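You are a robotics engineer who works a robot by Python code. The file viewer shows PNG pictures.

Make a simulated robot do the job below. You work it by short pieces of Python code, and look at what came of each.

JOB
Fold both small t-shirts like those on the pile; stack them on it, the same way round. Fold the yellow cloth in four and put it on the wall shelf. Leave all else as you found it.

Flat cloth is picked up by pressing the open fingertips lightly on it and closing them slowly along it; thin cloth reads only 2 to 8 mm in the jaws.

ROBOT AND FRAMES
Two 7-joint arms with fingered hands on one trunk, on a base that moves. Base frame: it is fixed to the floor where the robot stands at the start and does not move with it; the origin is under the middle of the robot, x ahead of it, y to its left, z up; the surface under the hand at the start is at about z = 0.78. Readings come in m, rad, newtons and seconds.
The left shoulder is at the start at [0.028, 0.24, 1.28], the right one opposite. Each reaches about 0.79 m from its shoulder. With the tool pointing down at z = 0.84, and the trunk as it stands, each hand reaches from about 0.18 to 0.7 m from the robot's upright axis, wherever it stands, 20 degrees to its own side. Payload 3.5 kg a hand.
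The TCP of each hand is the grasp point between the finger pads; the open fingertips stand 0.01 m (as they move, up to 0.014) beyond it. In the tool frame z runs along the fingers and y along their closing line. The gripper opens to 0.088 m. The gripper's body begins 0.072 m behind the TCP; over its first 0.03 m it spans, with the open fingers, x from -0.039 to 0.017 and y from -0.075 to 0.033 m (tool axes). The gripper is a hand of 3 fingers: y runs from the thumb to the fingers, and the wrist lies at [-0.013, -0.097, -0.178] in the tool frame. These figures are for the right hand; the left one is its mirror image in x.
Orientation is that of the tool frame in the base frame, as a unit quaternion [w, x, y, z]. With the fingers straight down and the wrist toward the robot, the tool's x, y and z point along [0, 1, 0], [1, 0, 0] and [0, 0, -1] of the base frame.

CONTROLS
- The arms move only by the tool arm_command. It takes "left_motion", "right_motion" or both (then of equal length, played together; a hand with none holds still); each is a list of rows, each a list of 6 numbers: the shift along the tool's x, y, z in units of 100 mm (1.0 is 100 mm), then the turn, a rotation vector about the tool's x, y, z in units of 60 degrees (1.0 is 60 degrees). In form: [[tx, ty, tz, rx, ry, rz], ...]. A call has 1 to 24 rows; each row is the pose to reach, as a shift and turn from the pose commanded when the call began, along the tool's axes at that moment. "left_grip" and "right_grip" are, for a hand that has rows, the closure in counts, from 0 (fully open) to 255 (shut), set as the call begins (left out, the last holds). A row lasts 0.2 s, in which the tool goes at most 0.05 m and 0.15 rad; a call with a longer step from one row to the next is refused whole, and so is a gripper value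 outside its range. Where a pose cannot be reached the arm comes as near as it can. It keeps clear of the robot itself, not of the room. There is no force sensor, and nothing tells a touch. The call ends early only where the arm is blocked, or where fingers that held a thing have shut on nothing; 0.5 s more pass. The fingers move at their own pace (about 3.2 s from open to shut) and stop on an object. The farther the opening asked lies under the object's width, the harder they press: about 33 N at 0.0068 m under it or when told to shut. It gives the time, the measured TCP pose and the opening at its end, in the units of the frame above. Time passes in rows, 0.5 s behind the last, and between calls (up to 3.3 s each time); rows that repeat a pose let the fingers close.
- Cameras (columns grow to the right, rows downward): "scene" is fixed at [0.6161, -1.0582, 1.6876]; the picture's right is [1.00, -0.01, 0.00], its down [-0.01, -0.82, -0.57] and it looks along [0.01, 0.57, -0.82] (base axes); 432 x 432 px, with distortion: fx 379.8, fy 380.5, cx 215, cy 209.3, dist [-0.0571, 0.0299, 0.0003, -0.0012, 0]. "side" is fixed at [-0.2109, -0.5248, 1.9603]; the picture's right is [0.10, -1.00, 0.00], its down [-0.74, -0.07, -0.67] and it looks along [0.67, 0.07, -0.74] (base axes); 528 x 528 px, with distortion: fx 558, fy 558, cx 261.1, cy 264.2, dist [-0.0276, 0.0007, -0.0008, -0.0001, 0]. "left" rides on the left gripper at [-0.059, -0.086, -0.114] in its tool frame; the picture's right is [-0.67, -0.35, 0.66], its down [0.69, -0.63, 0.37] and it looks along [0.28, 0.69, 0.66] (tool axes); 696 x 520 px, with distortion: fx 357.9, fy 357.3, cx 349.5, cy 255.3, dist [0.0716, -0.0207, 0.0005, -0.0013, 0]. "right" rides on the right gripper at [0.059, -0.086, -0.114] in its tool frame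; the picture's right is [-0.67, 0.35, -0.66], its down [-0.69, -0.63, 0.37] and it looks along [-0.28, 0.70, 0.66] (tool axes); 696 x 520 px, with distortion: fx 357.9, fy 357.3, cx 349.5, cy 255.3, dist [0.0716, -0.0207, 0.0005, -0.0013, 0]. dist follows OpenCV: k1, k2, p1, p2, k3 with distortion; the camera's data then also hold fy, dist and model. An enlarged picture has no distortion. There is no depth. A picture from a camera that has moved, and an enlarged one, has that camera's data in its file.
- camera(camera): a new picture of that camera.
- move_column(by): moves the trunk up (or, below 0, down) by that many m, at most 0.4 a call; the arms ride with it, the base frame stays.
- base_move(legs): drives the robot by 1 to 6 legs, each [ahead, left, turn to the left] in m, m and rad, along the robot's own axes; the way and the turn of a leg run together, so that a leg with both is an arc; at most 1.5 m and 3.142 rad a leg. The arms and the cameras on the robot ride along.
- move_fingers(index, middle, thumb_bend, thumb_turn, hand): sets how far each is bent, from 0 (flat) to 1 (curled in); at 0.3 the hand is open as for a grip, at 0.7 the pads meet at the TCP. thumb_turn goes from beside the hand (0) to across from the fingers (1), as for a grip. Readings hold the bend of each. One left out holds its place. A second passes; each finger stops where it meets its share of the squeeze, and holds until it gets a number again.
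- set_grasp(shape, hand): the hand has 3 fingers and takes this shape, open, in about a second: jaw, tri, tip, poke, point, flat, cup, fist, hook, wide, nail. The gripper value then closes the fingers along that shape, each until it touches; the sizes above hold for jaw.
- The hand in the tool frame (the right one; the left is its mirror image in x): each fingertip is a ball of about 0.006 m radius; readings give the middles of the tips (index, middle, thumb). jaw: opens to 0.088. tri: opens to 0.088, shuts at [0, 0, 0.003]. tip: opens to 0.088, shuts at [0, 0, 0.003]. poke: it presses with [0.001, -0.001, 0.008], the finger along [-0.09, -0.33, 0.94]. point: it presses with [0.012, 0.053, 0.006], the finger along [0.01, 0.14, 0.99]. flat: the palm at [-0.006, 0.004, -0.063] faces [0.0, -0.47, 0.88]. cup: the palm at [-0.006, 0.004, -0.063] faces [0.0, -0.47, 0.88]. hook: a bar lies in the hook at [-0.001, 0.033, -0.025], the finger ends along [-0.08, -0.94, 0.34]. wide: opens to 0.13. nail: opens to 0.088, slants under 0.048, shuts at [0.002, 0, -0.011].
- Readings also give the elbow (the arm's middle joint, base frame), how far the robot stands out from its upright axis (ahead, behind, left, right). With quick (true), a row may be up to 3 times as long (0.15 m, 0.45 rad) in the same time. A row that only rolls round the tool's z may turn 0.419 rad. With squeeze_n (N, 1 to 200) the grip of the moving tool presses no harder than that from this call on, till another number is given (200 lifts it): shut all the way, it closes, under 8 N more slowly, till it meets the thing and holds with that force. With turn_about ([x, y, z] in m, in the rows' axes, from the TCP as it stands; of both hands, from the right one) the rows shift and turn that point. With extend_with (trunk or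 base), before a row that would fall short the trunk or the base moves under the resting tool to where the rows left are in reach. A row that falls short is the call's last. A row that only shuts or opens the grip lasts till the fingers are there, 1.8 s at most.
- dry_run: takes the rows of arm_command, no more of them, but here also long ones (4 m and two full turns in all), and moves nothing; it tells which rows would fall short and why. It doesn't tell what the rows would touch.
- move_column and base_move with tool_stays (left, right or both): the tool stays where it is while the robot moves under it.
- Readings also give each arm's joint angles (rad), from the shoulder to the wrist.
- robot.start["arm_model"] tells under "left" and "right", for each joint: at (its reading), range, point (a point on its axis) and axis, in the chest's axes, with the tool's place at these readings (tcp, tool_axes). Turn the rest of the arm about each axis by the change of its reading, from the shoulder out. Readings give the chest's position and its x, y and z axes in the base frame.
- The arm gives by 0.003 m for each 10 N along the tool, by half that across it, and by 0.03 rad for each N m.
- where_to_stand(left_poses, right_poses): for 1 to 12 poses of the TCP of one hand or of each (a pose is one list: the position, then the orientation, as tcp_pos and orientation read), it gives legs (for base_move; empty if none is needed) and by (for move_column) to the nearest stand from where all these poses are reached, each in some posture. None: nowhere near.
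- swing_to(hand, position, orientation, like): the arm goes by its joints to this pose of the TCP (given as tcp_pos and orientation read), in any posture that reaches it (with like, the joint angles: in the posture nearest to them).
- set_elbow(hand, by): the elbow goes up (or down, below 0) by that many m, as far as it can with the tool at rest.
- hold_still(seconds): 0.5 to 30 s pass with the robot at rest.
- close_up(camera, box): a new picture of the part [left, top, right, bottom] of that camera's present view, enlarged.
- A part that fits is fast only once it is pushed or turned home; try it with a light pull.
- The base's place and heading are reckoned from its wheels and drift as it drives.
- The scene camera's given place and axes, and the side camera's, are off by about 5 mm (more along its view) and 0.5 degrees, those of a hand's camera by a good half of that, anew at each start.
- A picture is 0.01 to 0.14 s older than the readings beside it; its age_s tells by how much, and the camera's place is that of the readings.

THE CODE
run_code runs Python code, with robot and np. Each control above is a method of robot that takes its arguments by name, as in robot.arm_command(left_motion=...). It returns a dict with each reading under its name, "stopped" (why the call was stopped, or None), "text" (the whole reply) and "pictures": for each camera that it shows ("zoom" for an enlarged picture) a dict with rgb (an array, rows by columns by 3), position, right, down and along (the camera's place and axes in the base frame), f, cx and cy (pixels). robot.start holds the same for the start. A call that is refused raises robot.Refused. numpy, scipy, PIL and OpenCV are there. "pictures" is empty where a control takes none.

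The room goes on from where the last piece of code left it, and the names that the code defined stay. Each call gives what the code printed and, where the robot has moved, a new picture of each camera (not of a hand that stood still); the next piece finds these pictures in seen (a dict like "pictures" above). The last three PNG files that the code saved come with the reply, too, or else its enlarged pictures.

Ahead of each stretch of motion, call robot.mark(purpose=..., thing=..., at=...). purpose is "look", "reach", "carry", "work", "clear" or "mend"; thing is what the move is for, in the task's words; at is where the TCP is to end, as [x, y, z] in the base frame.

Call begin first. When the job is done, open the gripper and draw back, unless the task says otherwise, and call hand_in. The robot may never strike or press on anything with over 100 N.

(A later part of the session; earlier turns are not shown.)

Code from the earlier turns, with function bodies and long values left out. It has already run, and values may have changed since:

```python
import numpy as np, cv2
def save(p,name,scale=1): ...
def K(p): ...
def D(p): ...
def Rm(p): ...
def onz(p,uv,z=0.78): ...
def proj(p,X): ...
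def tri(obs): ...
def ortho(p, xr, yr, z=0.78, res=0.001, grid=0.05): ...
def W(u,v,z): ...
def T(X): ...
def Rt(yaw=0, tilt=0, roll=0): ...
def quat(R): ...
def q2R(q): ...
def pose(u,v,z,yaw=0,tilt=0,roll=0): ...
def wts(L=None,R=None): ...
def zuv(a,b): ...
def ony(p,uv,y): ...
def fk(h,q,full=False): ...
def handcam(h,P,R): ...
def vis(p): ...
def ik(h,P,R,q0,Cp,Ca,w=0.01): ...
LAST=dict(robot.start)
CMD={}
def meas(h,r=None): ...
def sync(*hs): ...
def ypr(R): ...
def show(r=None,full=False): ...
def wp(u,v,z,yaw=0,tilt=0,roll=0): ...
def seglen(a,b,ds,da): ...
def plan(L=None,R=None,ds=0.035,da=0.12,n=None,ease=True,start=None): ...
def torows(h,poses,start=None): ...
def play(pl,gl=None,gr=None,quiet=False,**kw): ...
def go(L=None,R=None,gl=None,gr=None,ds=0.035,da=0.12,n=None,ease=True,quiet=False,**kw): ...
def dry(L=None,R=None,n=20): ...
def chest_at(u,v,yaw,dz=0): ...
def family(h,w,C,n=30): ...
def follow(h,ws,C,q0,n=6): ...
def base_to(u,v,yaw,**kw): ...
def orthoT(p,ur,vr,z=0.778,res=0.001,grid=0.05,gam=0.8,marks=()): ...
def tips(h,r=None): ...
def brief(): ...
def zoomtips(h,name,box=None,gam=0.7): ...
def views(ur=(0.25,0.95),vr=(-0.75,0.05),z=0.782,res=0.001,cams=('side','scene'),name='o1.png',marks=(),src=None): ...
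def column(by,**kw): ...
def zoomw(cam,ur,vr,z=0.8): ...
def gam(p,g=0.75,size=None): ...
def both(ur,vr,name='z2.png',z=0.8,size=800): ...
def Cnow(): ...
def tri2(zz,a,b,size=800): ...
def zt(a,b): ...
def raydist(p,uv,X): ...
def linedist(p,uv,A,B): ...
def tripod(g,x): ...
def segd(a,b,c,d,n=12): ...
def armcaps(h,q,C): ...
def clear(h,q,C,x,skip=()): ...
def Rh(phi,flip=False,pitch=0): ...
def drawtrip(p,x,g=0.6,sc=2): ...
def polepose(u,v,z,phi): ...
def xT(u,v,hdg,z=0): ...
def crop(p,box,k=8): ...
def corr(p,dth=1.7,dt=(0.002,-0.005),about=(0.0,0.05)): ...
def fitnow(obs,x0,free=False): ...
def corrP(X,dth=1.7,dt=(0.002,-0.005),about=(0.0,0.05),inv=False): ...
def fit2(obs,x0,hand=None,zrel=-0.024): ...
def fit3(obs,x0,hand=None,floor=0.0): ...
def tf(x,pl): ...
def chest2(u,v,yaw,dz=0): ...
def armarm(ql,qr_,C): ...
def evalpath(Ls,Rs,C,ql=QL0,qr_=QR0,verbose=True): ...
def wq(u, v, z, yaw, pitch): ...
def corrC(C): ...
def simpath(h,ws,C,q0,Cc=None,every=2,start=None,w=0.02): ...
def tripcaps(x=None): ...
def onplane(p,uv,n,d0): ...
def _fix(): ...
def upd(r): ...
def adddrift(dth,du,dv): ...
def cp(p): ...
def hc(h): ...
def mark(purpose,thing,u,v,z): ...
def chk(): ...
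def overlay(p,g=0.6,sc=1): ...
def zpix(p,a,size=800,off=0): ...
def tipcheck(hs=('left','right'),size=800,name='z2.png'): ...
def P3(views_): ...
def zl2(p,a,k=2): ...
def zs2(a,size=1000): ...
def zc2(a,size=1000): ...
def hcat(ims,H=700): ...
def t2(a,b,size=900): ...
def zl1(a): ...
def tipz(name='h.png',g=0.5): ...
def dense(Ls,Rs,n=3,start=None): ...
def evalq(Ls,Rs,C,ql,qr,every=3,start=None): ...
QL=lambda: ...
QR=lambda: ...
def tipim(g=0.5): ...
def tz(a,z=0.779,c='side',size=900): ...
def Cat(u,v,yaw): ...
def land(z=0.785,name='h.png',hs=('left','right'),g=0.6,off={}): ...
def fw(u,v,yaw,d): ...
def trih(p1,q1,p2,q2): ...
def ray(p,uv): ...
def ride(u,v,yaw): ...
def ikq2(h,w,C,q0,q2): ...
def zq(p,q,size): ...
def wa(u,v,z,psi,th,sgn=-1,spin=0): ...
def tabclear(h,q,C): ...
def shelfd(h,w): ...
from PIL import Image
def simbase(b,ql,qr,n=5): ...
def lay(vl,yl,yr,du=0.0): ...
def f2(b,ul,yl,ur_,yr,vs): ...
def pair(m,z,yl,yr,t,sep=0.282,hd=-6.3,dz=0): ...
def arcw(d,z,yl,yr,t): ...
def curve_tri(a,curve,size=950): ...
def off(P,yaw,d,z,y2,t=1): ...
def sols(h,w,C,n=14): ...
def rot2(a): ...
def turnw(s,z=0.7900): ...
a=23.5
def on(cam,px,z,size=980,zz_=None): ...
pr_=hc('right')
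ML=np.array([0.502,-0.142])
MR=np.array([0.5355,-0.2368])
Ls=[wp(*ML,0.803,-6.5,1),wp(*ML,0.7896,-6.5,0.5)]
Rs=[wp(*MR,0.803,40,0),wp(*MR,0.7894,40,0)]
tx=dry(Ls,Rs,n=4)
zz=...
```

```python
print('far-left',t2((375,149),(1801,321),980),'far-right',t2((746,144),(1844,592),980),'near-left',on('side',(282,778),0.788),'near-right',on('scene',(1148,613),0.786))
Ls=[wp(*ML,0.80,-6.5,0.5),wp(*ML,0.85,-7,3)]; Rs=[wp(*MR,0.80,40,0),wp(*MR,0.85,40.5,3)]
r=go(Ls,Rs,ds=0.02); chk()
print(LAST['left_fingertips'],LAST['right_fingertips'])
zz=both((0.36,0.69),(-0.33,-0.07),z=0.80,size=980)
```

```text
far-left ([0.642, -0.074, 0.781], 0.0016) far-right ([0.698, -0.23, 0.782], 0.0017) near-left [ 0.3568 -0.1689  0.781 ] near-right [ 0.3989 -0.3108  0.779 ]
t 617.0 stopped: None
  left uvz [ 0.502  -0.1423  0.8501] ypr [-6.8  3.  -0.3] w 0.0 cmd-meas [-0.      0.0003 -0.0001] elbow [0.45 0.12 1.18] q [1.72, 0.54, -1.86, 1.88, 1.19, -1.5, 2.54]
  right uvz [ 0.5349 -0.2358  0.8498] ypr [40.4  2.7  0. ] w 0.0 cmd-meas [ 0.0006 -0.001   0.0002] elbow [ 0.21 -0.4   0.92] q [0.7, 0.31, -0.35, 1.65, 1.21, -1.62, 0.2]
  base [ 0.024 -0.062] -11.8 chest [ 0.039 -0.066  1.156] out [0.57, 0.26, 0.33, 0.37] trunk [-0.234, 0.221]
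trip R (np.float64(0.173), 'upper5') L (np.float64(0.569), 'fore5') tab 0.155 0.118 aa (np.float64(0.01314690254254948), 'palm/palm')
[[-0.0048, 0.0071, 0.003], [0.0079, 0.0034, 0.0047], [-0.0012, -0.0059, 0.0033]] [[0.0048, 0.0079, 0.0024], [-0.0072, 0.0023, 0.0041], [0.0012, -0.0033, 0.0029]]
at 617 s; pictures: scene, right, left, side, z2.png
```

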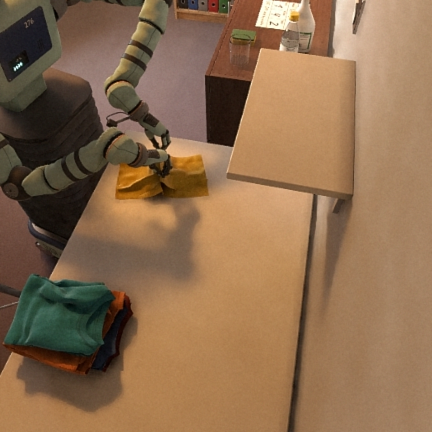

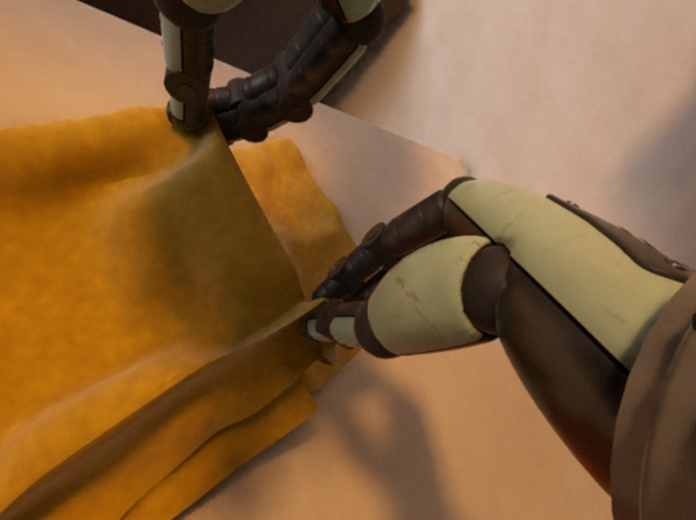

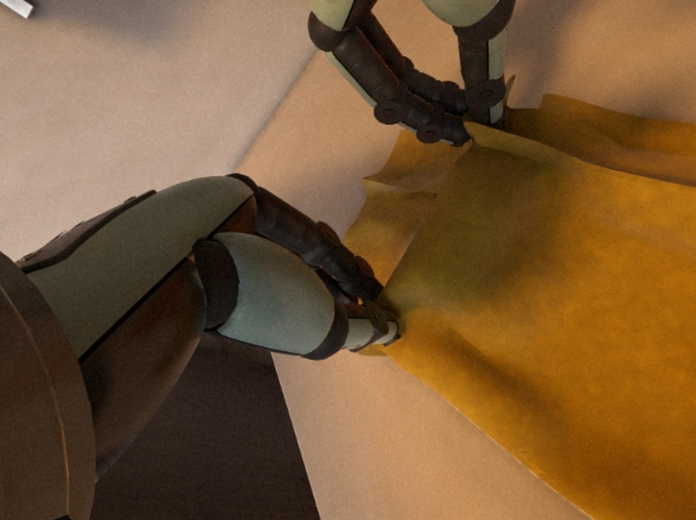

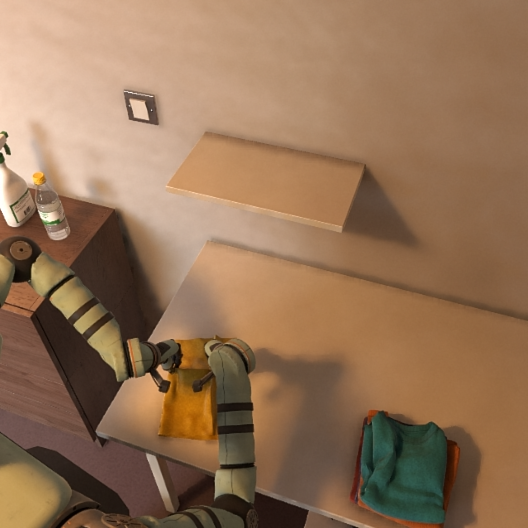

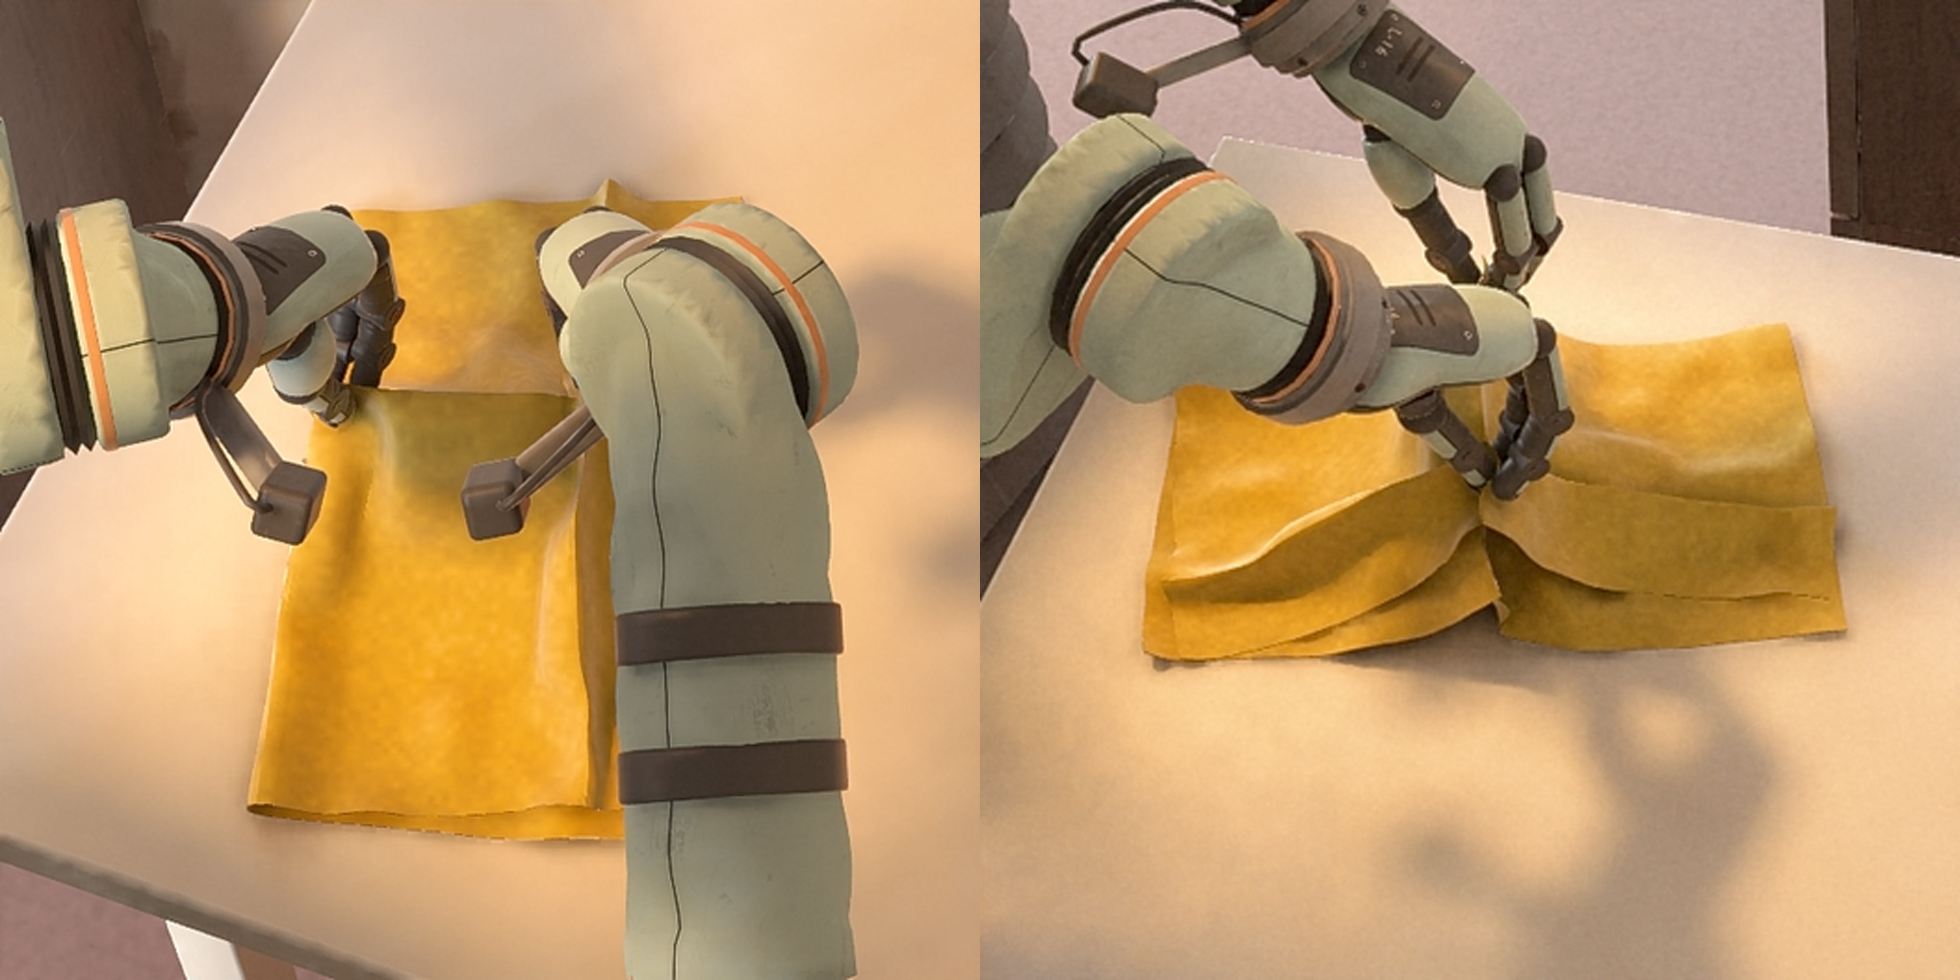

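```python
a=zoomw('scene',(0.49,0.60),(-0.30,-0.22),0.82)
b=cp(robot.close_up(camera='right',box=[200,270,420,470])['pictures']['zoom'])
Image.fromarray(np.hstack([gam(a,size=900),np.array(Image.fromarray(gam(b,0.55)).resize((990,900)))])).save('z3.png')
n_=zz['scene']['rgb'].shape[0]
print(P3([(zz['scene'],(np.array([1500-980,600])+.5)*n_/980-.5),(hc('right'),np.array([317,402]))]))
print(P3([(zz['scene'],(np.array([1481-980,524])+.5)*n_/980-.5),(hc('right'),np.array([333,364]))]))
```

```text
(array([ 0.548, -0.268,  0.808]), array([0.0001, 0.0001]))
(array([ 0.54 , -0.253,  0.836]), array([0.0006, 0.0006]))
at 617 s; pictures: z3.png
```

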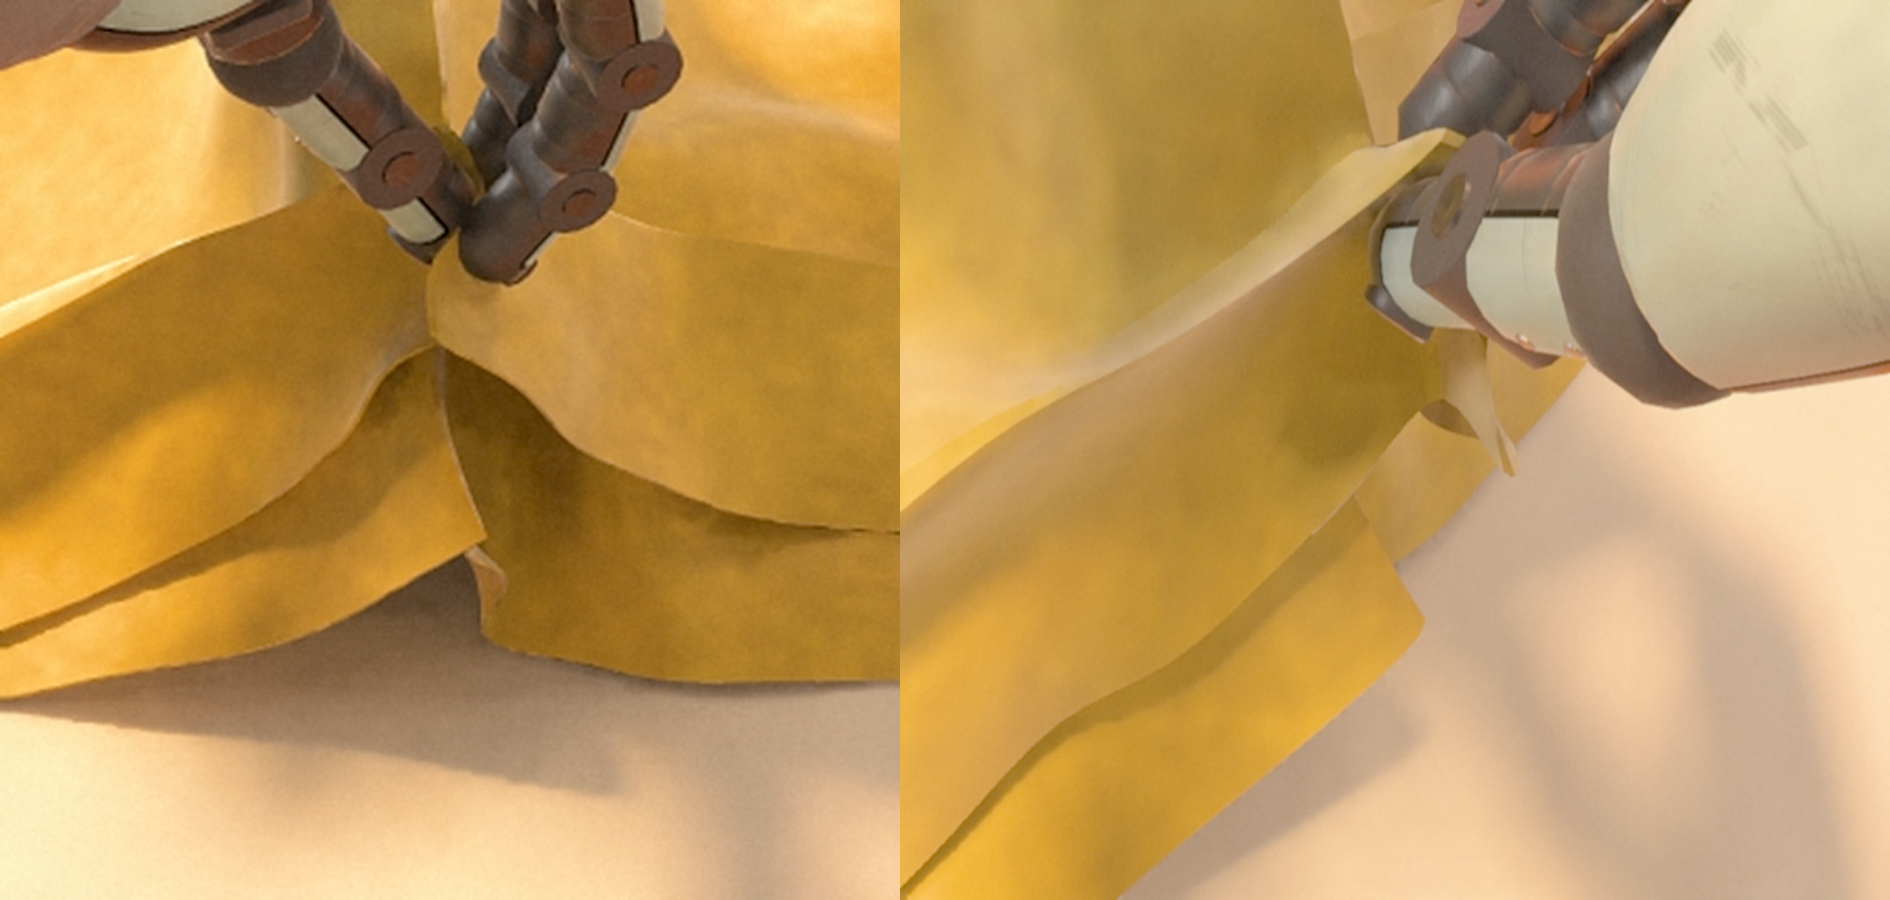

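```python
na_=a['rgb'].shape; nb_=b['rgb'].shape
def pa(p): return (np.array(p,float)+.5)*na_[0]/900-.5
def pb(p): return (np.array([p[0]-900,p[1]],float)+.5)*nb_[0]/900-.5
print(na_,nb_)
cv=np.array([(485,540),(465,480),(446,420),(440,355)],float)
for q in [(1425,620),(1392,560),(1356,497)]:
    best=None
    for i in range(3):
        for s in np.linspace(0,1,30):
            X,e=P3([(a,pa(cv[i]*(1-s)+cv[i+1]*s)),(b,pb(q))])
            if best is None or e[0]<best[1][0]: best=(X,e,(cv[i]*(1-s)+cv[i+1]*s).round())
    print(q,best)
print('top apex',P3([(a,pa((437,345))),(b,pb((1440,400)))]))
print(tips('right').round(3))
```

```text
(432, 432, 3) (517, 696, 3)
(1425, 620) (array([ 0.543, -0.263,  0.798]), array([0.0037, 0.0037]), array([485., 540.]))
(1392, 560) (array([ 0.543, -0.258,  0.793]), array([0.0016, 0.0016]), array([485., 540.]))
(1356, 497) (array([ 0.541, -0.251,  0.791]), array([0., 0.]), array([478., 519.]))
top apex (array([ 0.535, -0.244,  0.82 ]), array([0.0013, 0.0013]))
[[ 0.538 -0.227  0.848]
 [ 0.541 -0.24   0.846]
 [ 0.532 -0.237  0.847]]
at 617 s; pictures: none, as the robot has not moved
```

```python
def pb(p): return np.array([(p[0]-900+.5)*696/990-.5,(p[1]+.5)*517/900-.5])
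for q in [(1425,620),(1392,560),(1356,497)]:
    best=None
    for i in range(3):
        for s in np.linspace(0,1,30):
            X,e=P3([(a,pa(cv[i]*(1-s)+cv[i+1]*s)),(b,pb(q))])
            if best is None or e[0]<best[1][0]: best=(X,e,(cv[i]*(1-s)+cv[i+1]*s).round())
    print(q,best)
print('top apex',P3([(a,pa((437,345))),(b,pb((1440,400)))]))
```

```text
(1425, 620) (array([ 0.548, -0.269,  0.809]), array([0.0012, 0.0012]), array([485., 540.]))
(1392, 560) (array([ 0.546, -0.262,  0.807]), array([0., 0.]), array([478., 519.]))
(1356, 497) (array([ 0.541, -0.254,  0.809]), array([0., 0.]), array([460., 463.]))
top apex (array([ 0.539, -0.249,  0.831]), array([0.0009, 0.0009]))
at 617 s; pictures: none, as the robot has not moved
```

```python
mark('mend','yellow cloth',0.541,-0.256,0.792)
Ls=[wp(*ML,0.797,-6.5,1)]; Rs=[wp(*MR,0.797,40,0)]
r=go(Ls,Rs,ds=0.02,quiet=True)
r=go(None,[wp(*MR,0.799,40,0),wp(*MR,0.803,39,0)],gr=158,n=6,ease=False); chk()
print(tips('right').round(4))
a=zoomw('scene',(0.47,0.62),(-0.31,-0.20),0.80)
b=cp(robot.close_up(camera='right',box=[180,230,450,450])['pictures']['zoom'])
print(b['rgb'].shape)
Image.fromarray(np.hstack([gam(a,size=800),np.array(Image.fromarray(gam(b,0.55)).resize((1077,800)))])).save('z3.png')
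land(0.783)
```

```text
t 620.1 stopped: None
  left uvz [ 0.5021 -0.1424  0.7966] ypr [-6.8  1.2 -0. ] w 0.0 cmd-meas [-0.0001  0.0004  0.0004] elbow [0.44 0.11 1.14] q [1.62, 0.48, -1.9, 1.76, 1.1, -1.43, 2.52]
  right uvz [ 0.5351 -0.2366  0.802 ] ypr [39.4 -0.1  0.1] w 0.0335 cmd-meas [ 0.0004 -0.0002  0.001 ] elbow [ 0.2  -0.4   0.92] q [0.67, 0.29, -0.38, 1.54, 1.12, -1.52, 0.13]
  base [ 0.024 -0.062] -11.8 chest [ 0.039 -0.066  1.156] out [0.58, 0.26, 0.32, 0.36] trunk [-0.234, 0.221]
trip R (np.float64(0.172), 'upper5') L (np.float64(0.554), 'cam0') tab 0.105 0.101 aa (np.float64(0.010227027431496838), 'cam/cam')
[[ 0.5496 -0.2176  0.7989]
 [ 0.5585 -0.2292  0.7988]
 [ 0.5169 -0.2519  0.7988]]
(517, 696, 3)
at 620 s; pictures: scene, right, left, side, z3.png, h.png
```

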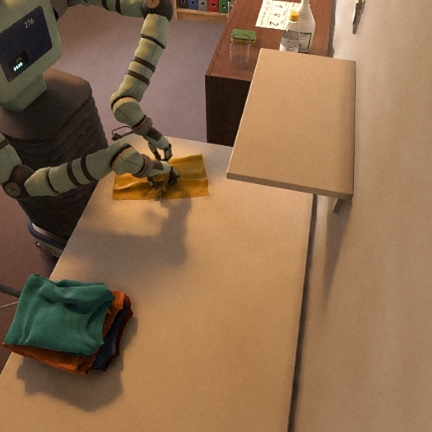

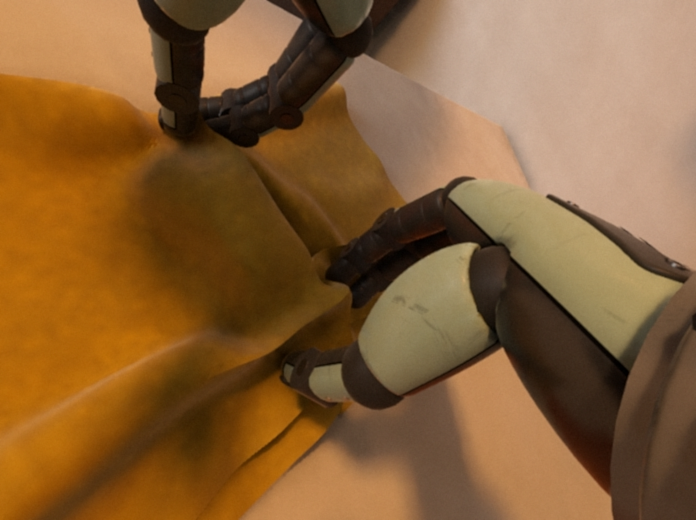

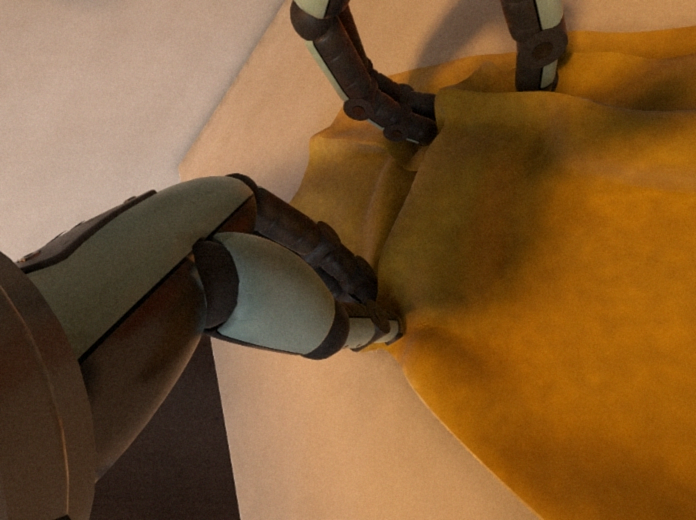

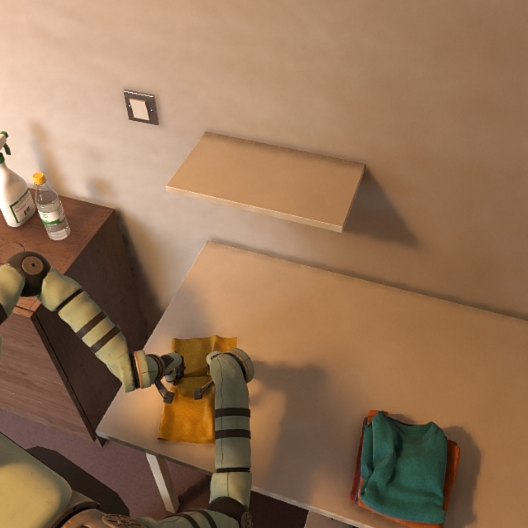

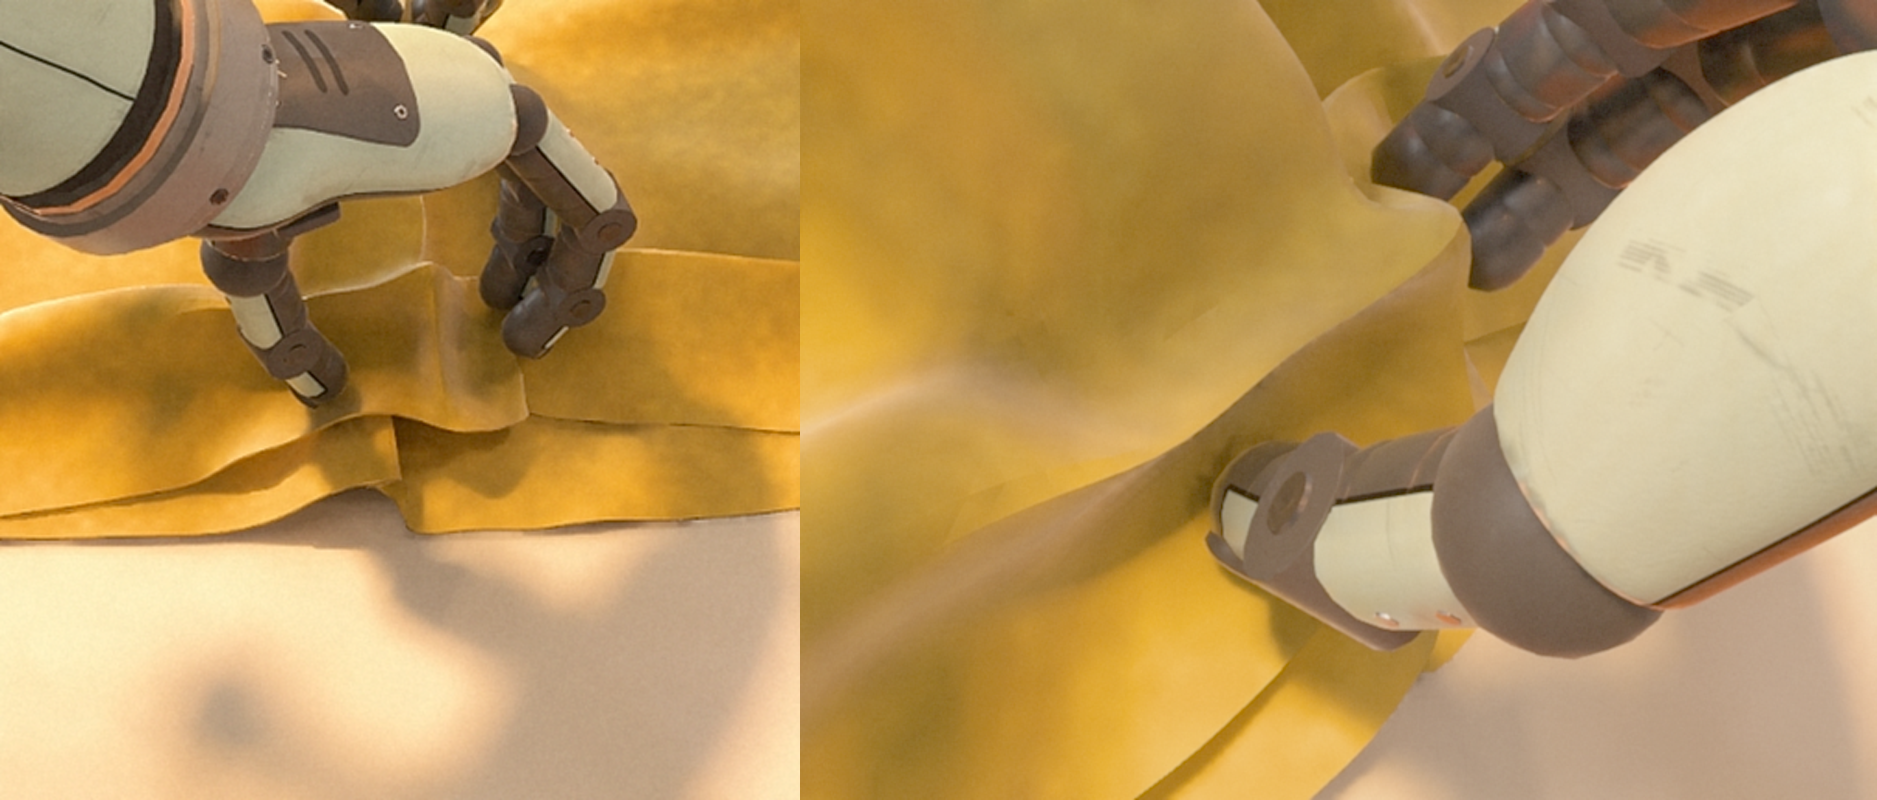

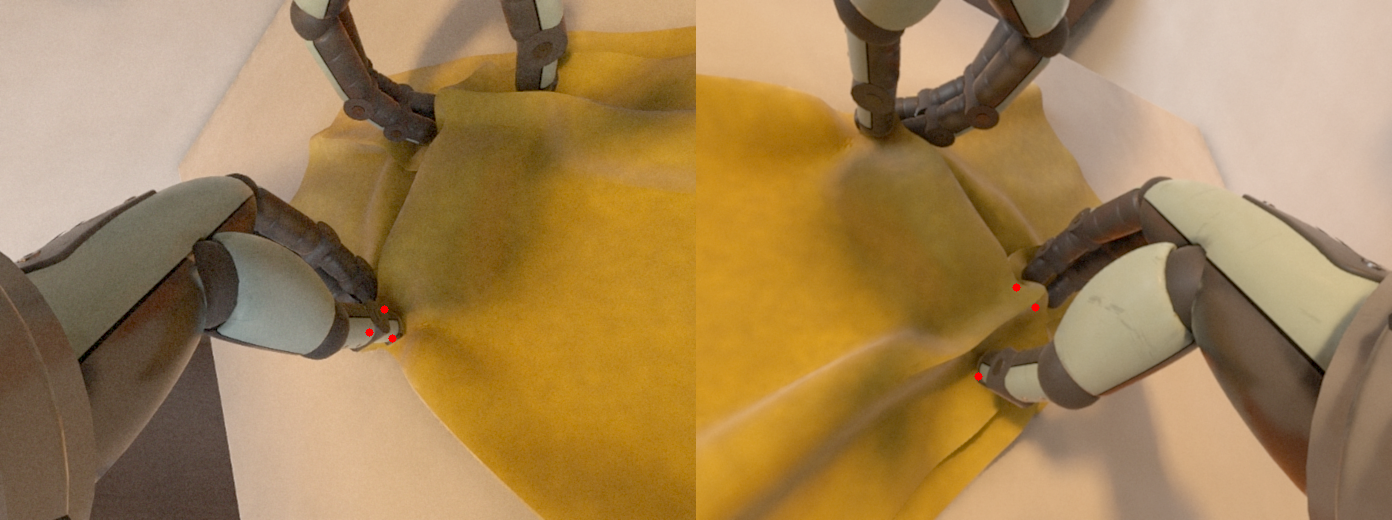

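```python
def sa(p,z): return T(onz(a,(np.array(p,float)+.5)*432/800-.5,z-0.007)).round(4)
print('hem flat', sa((150,541),0.783),sa((415,532),0.783),sa((700,520),0.783))
for z in (0.795,0.80,0.805,0.81): print('apex',z,sa((399,480),z),'top edge bump',sa((392,415),z+0.005),'top fold',sa((527,412),z))
print('top edge flat',sa((150,493),0.784),sa((640,422),0.784))
print('thumb',sa((320,385),0.7988),'mid',sa((525,333),0.7988))
zz=both((0.36,0.69),(-0.33,-0.07),z=0.79,size=980)
```

```text
hem flat [ 0.491  -0.2892  0.776 ] [ 0.548  -0.2738  0.776 ] [ 0.6092 -0.2566  0.776 ]
apex 0.795 [ 0.5442 -0.269   0.788 ] top edge bump [ 0.5389 -0.2555  0.793 ] top fold [ 0.5665 -0.2444  0.788 ]
apex 0.8 [ 0.5458 -0.2724  0.793 ] top edge bump [ 0.5406 -0.259   0.798 ] top fold [ 0.5681 -0.248   0.793 ]
apex 0.805 [ 0.5475 -0.2758  0.798 ] top edge bump [ 0.5423 -0.2625  0.803 ] top fold [ 0.5696 -0.2516  0.798 ]
apex 0.81 [ 0.5492 -0.2793  0.803 ] top edge bump [ 0.544 -0.266  0.808] top fold [ 0.5711 -0.2552  0.803 ]
top edge flat [ 0.487  -0.2772  0.777 ] [ 0.5889 -0.2337  0.777 ]
thumb [ 0.5202 -0.2501  0.7918] mid [ 0.5609 -0.2257  0.7918]
at 620 s; pictures: z2.png
```

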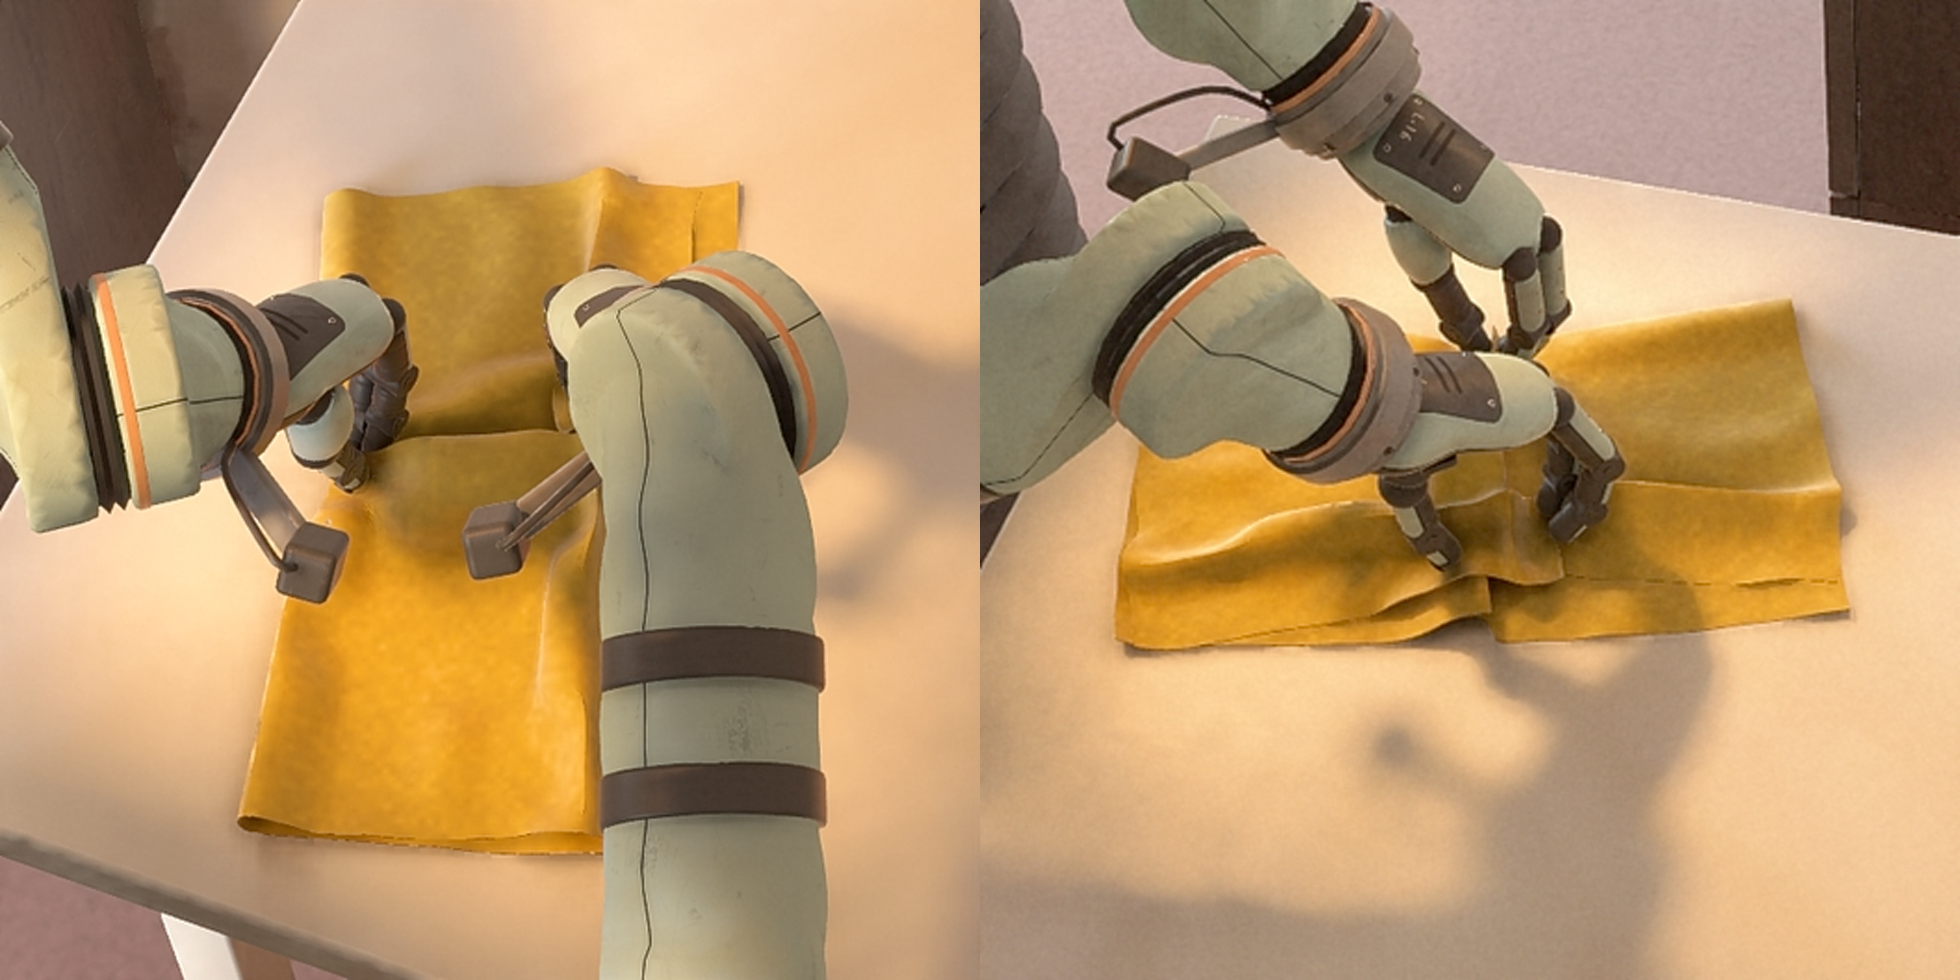

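```python
nc=on('scene',(1118,640),0.786); fc=on('scene',(1850,611),0.782); print(nc,fc,(nc+fc)/2,np.linalg.norm(nc-fc))
print('left edge', on('side',(238,822),0.788), t2((326,194),(1790,299),980))
mid=(nc[:2]+fc[:2])/2; ax=(fc[:2]-nc[:2])/np.linalg.norm(fc[:2]-nc[:2]); lat=np.array([-ax[1],ax[0]])
hem=np.array([0.548,-0.2738]); hem=hem+ax*np.dot(mid-hem,ax)
MR2=hem+0.0135*lat-np.array([0.0025,0.003]); print(hem,MR2,np.degrees(np.arctan2(ax[1],ax[0])))
Rs=[wp(*(MR+0.2*(MR2-MR)),0.816,37,0),wp(*MR2,0.812,27,0),wp(*MR2,0.7932,26,0)]
evalq([CMD['left']]*3,Rs,Cnow(),np.array(LAST['left_joint angles']),np.array(LAST['right_joint angles']))
r=go(None,Rs,ds=0.015); chk(); print(tips('right').round(4))
a=zoomw('scene',(0.47,0.62),(-0.31,-0.20),0.80)
b=cp(robot.close_up(camera='right',box=[180,230,450,450])['pictures']['zoom'])
Image.fromarray(np.hstack([gam(a,size=800),np.array(Image.fromarray(gam(b,0.55)).resize((1077,800)))])).save('z3.png')
```

```text
[ 0.4023 -0.3078  0.779 ] [ 0.6785 -0.2278  0.775 ] [ 0.5404 -0.2678  0.777 ] 0.2875803192153455
left edge [ 0.3577 -0.1619  0.781 ] ([0.615, -0.073, 0.784], 0.001)
[ 0.5425916  -0.27536652] [ 0.53633577 -0.26539949] 16.153404886885582
 L [ 0.5  -0.14  0.8 ] e0.000 [ 1.6  0.5 -1.9  1.7  1.1 -1.4  2.5] el [0.45 0.11 1.14] tab 0.10 | R [ 0.54 -0.25  0.81] e0.000 [ 0.7  0.3 -0.4  1.6  1.1 -1.6  0.2] el [ 0.2  -0.4   0.92] trip 0.17 tab 0.11 | aa 0.015 cam/cam
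 L [ 0.5  -0.14  0.8 ] e0.000 [ 1.6  0.5 -1.9  1.7  1.1 -1.4  2.5] el [0.45 0.11 1.14] tab 0.10 | R [ 0.54 -0.26  0.81] e0.000 [ 0.6  0.3 -0.3  1.6  1.  -1.5  0.3] el [ 0.19 -0.4   0.91] trip 0.17 tab 0.10 | aa 0.017 cam/cam
 L [ 0.5  -0.14  0.8 ] e0.000 [ 1.6  0.5 -1.9  1.7  1.1 -1.4  2.5] el [0.45 0.11 1.14] tab 0.10 | R [ 0.54 -0.27  0.79] e0.000 [ 0.6  0.3 -0.3  1.6  1.  -1.5  0.3] el [ 0.19 -0.4   0.91] trip 0.17 tab 0.10 | aa 0.015 cam/cam
t 622.1 stopped: None
  left uvz [ 0.5021 -0.1424  0.7966] ypr [-6.8  1.2 -0. ] w 0.0 cmd-meas [-0.0001  0.0004  0.0004] elbow [0.44 0.11 1.14] q [1.62, 0.48, -1.9, 1.76, 1.09, -1.42, 2.52]
  right uvz [ 0.5361 -0.2644  0.7937] ypr [26.3  0.2 -0. ] w 0.0335 cmd-meas [ 0.0003 -0.001  -0.0005] elbow [ 0.18 -0.4   0.9 ] q [0.6, 0.28, -0.34, 1.59, 0.96, -1.49, 0.3]
  base [ 0.024 -0.062] -11.8 chest [ 0.039 -0.066  1.157] out [0.59, 0.26, 0.32, 0.36] trunk [-0.234, 0.221]
trip R (np.float64(0.172), 'upper5') L (np.float64(0.554), 'cam0') tab 0.104 0.096 aa (np.float64(0.014593605054338363), 'cam/cam')
[[ 0.5545 -0.2491  0.7907]
 [ 0.5605 -0.2624  0.7906]
 [ 0.5148 -0.2751  0.7904]]
at 622 s; pictures: scene, right, side, z3.png
```

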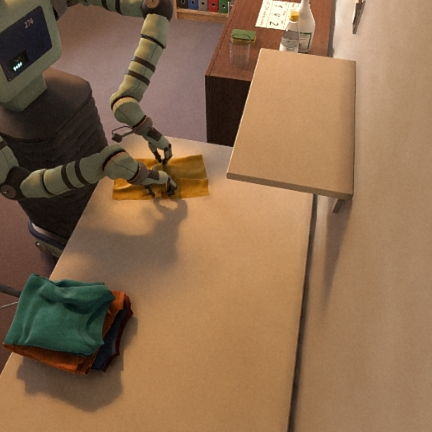

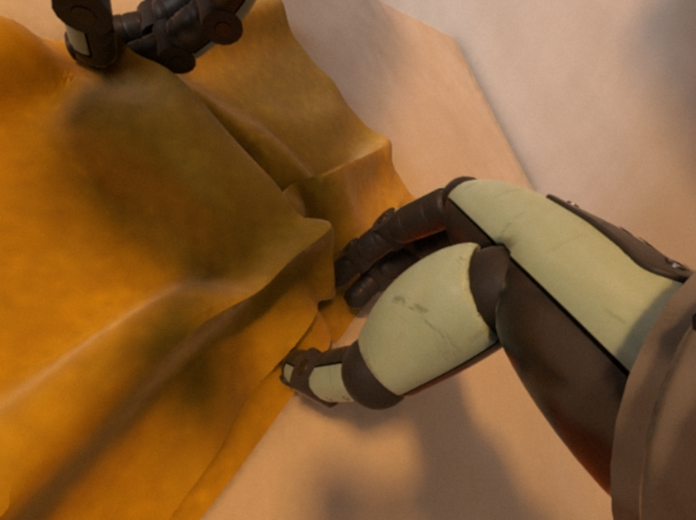

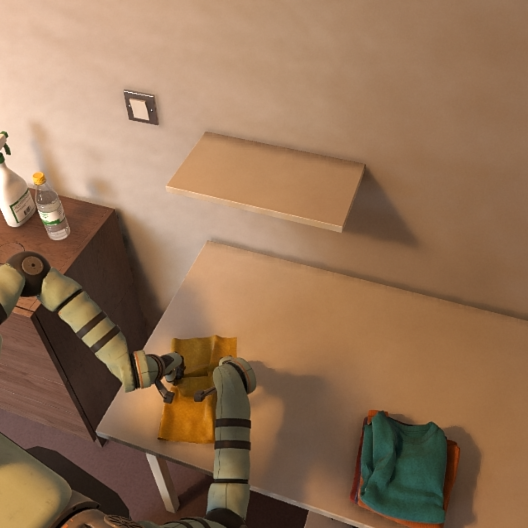

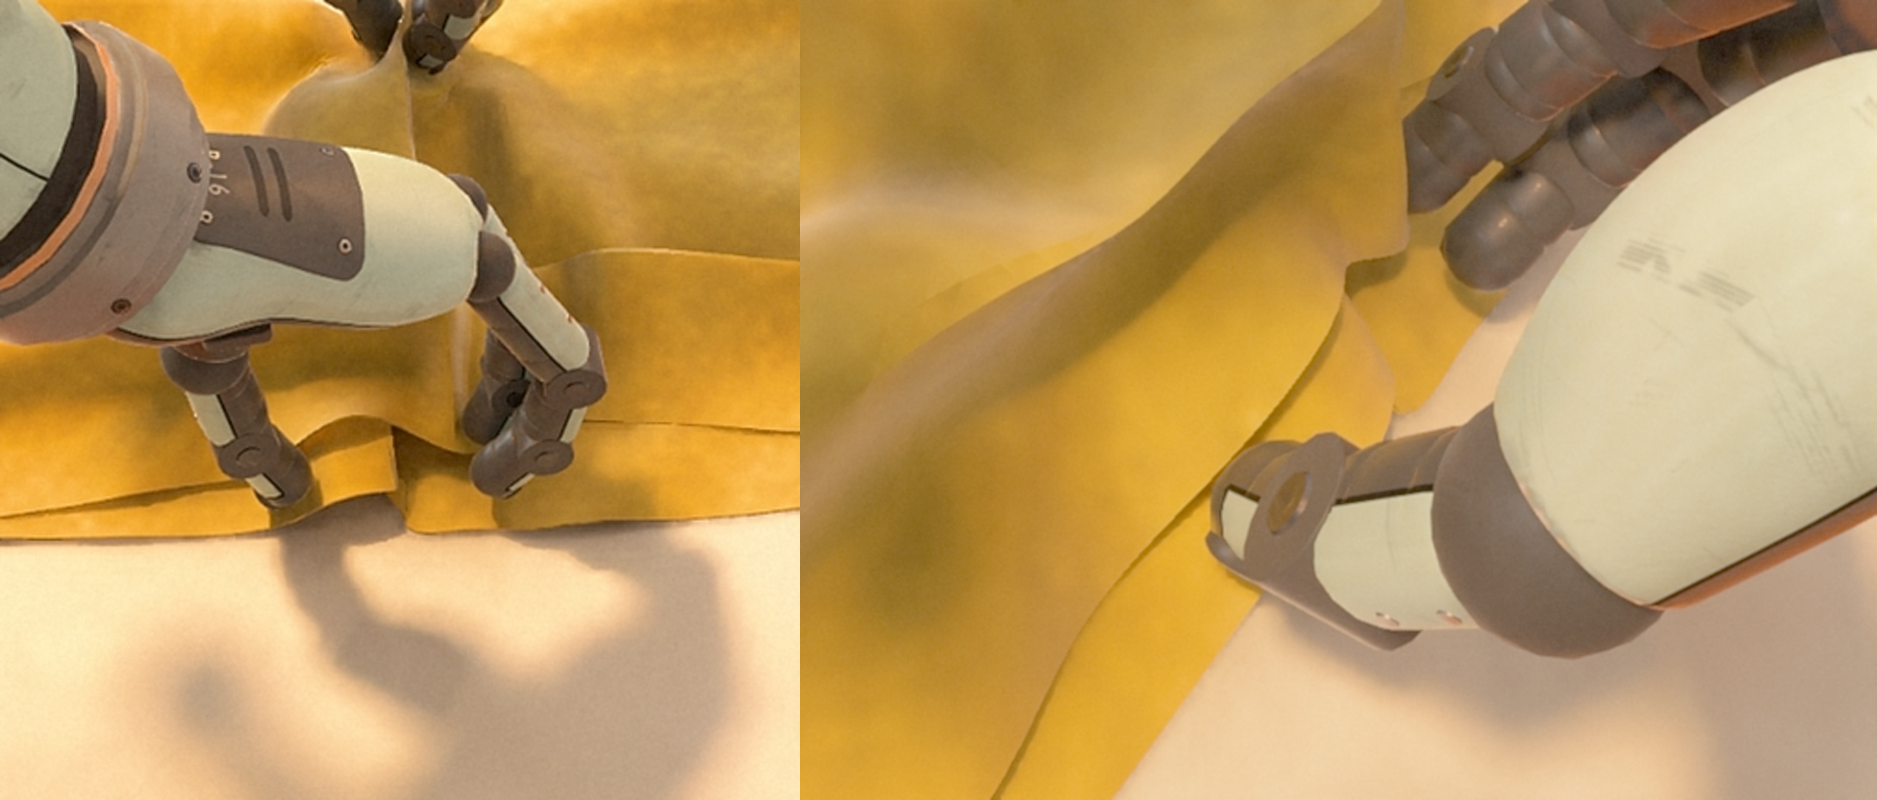

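```python
r=go(None,[wp(*MR2,0.7915,26,0),wp(*(MR2+0.001*lat),0.7913,26,0)],gr=255,n=7,ease=False)
print(LAST['right_fingertips'])
a=zoomw('scene',(0.47,0.62),(-0.31,-0.20),0.80)
b=cp(robot.close_up(camera='right',box=[180,230,450,450])['pictures']['zoom'])
Image.fromarray(np.hstack([gam(a,size=800),np.array(Image.fromarray(gam(b,0.55)).resize((1077,800)))])).save('z3.png')
```

```text
t 625.5 stopped: None
  left uvz [ 0.502  -0.1424  0.7966] ypr [-6.8  1.2 -0. ] w 0.0 cmd-meas [0.     0.0004 0.0004] elbow [0.44 0.11 1.14] q [1.62, 0.48, -1.9, 1.76, 1.09, -1.42, 2.52]
  right uvz [ 0.5359 -0.264   0.792 ] ypr [26.3  0.2 -0. ] w 0.0 cmd-meas [ 0.0002 -0.0004 -0.0007] elbow [ 0.18 -0.4   0.9 ] q [0.6, 0.28, -0.34, 1.58, 0.95, -1.49, 0.3]
  base [ 0.024 -0.062] -11.8 chest [ 0.039 -0.066  1.157] out [0.58, 0.26, 0.32, 0.36] trunk [-0.234, 0.221]
[[0.0041, 0.0029, 0.0031], [-0.0079, -0.0014, 0.0042], [-0.0001, -0.0015, 0.0022]]
at 626 s; pictures: scene, right, side, z3.png
```

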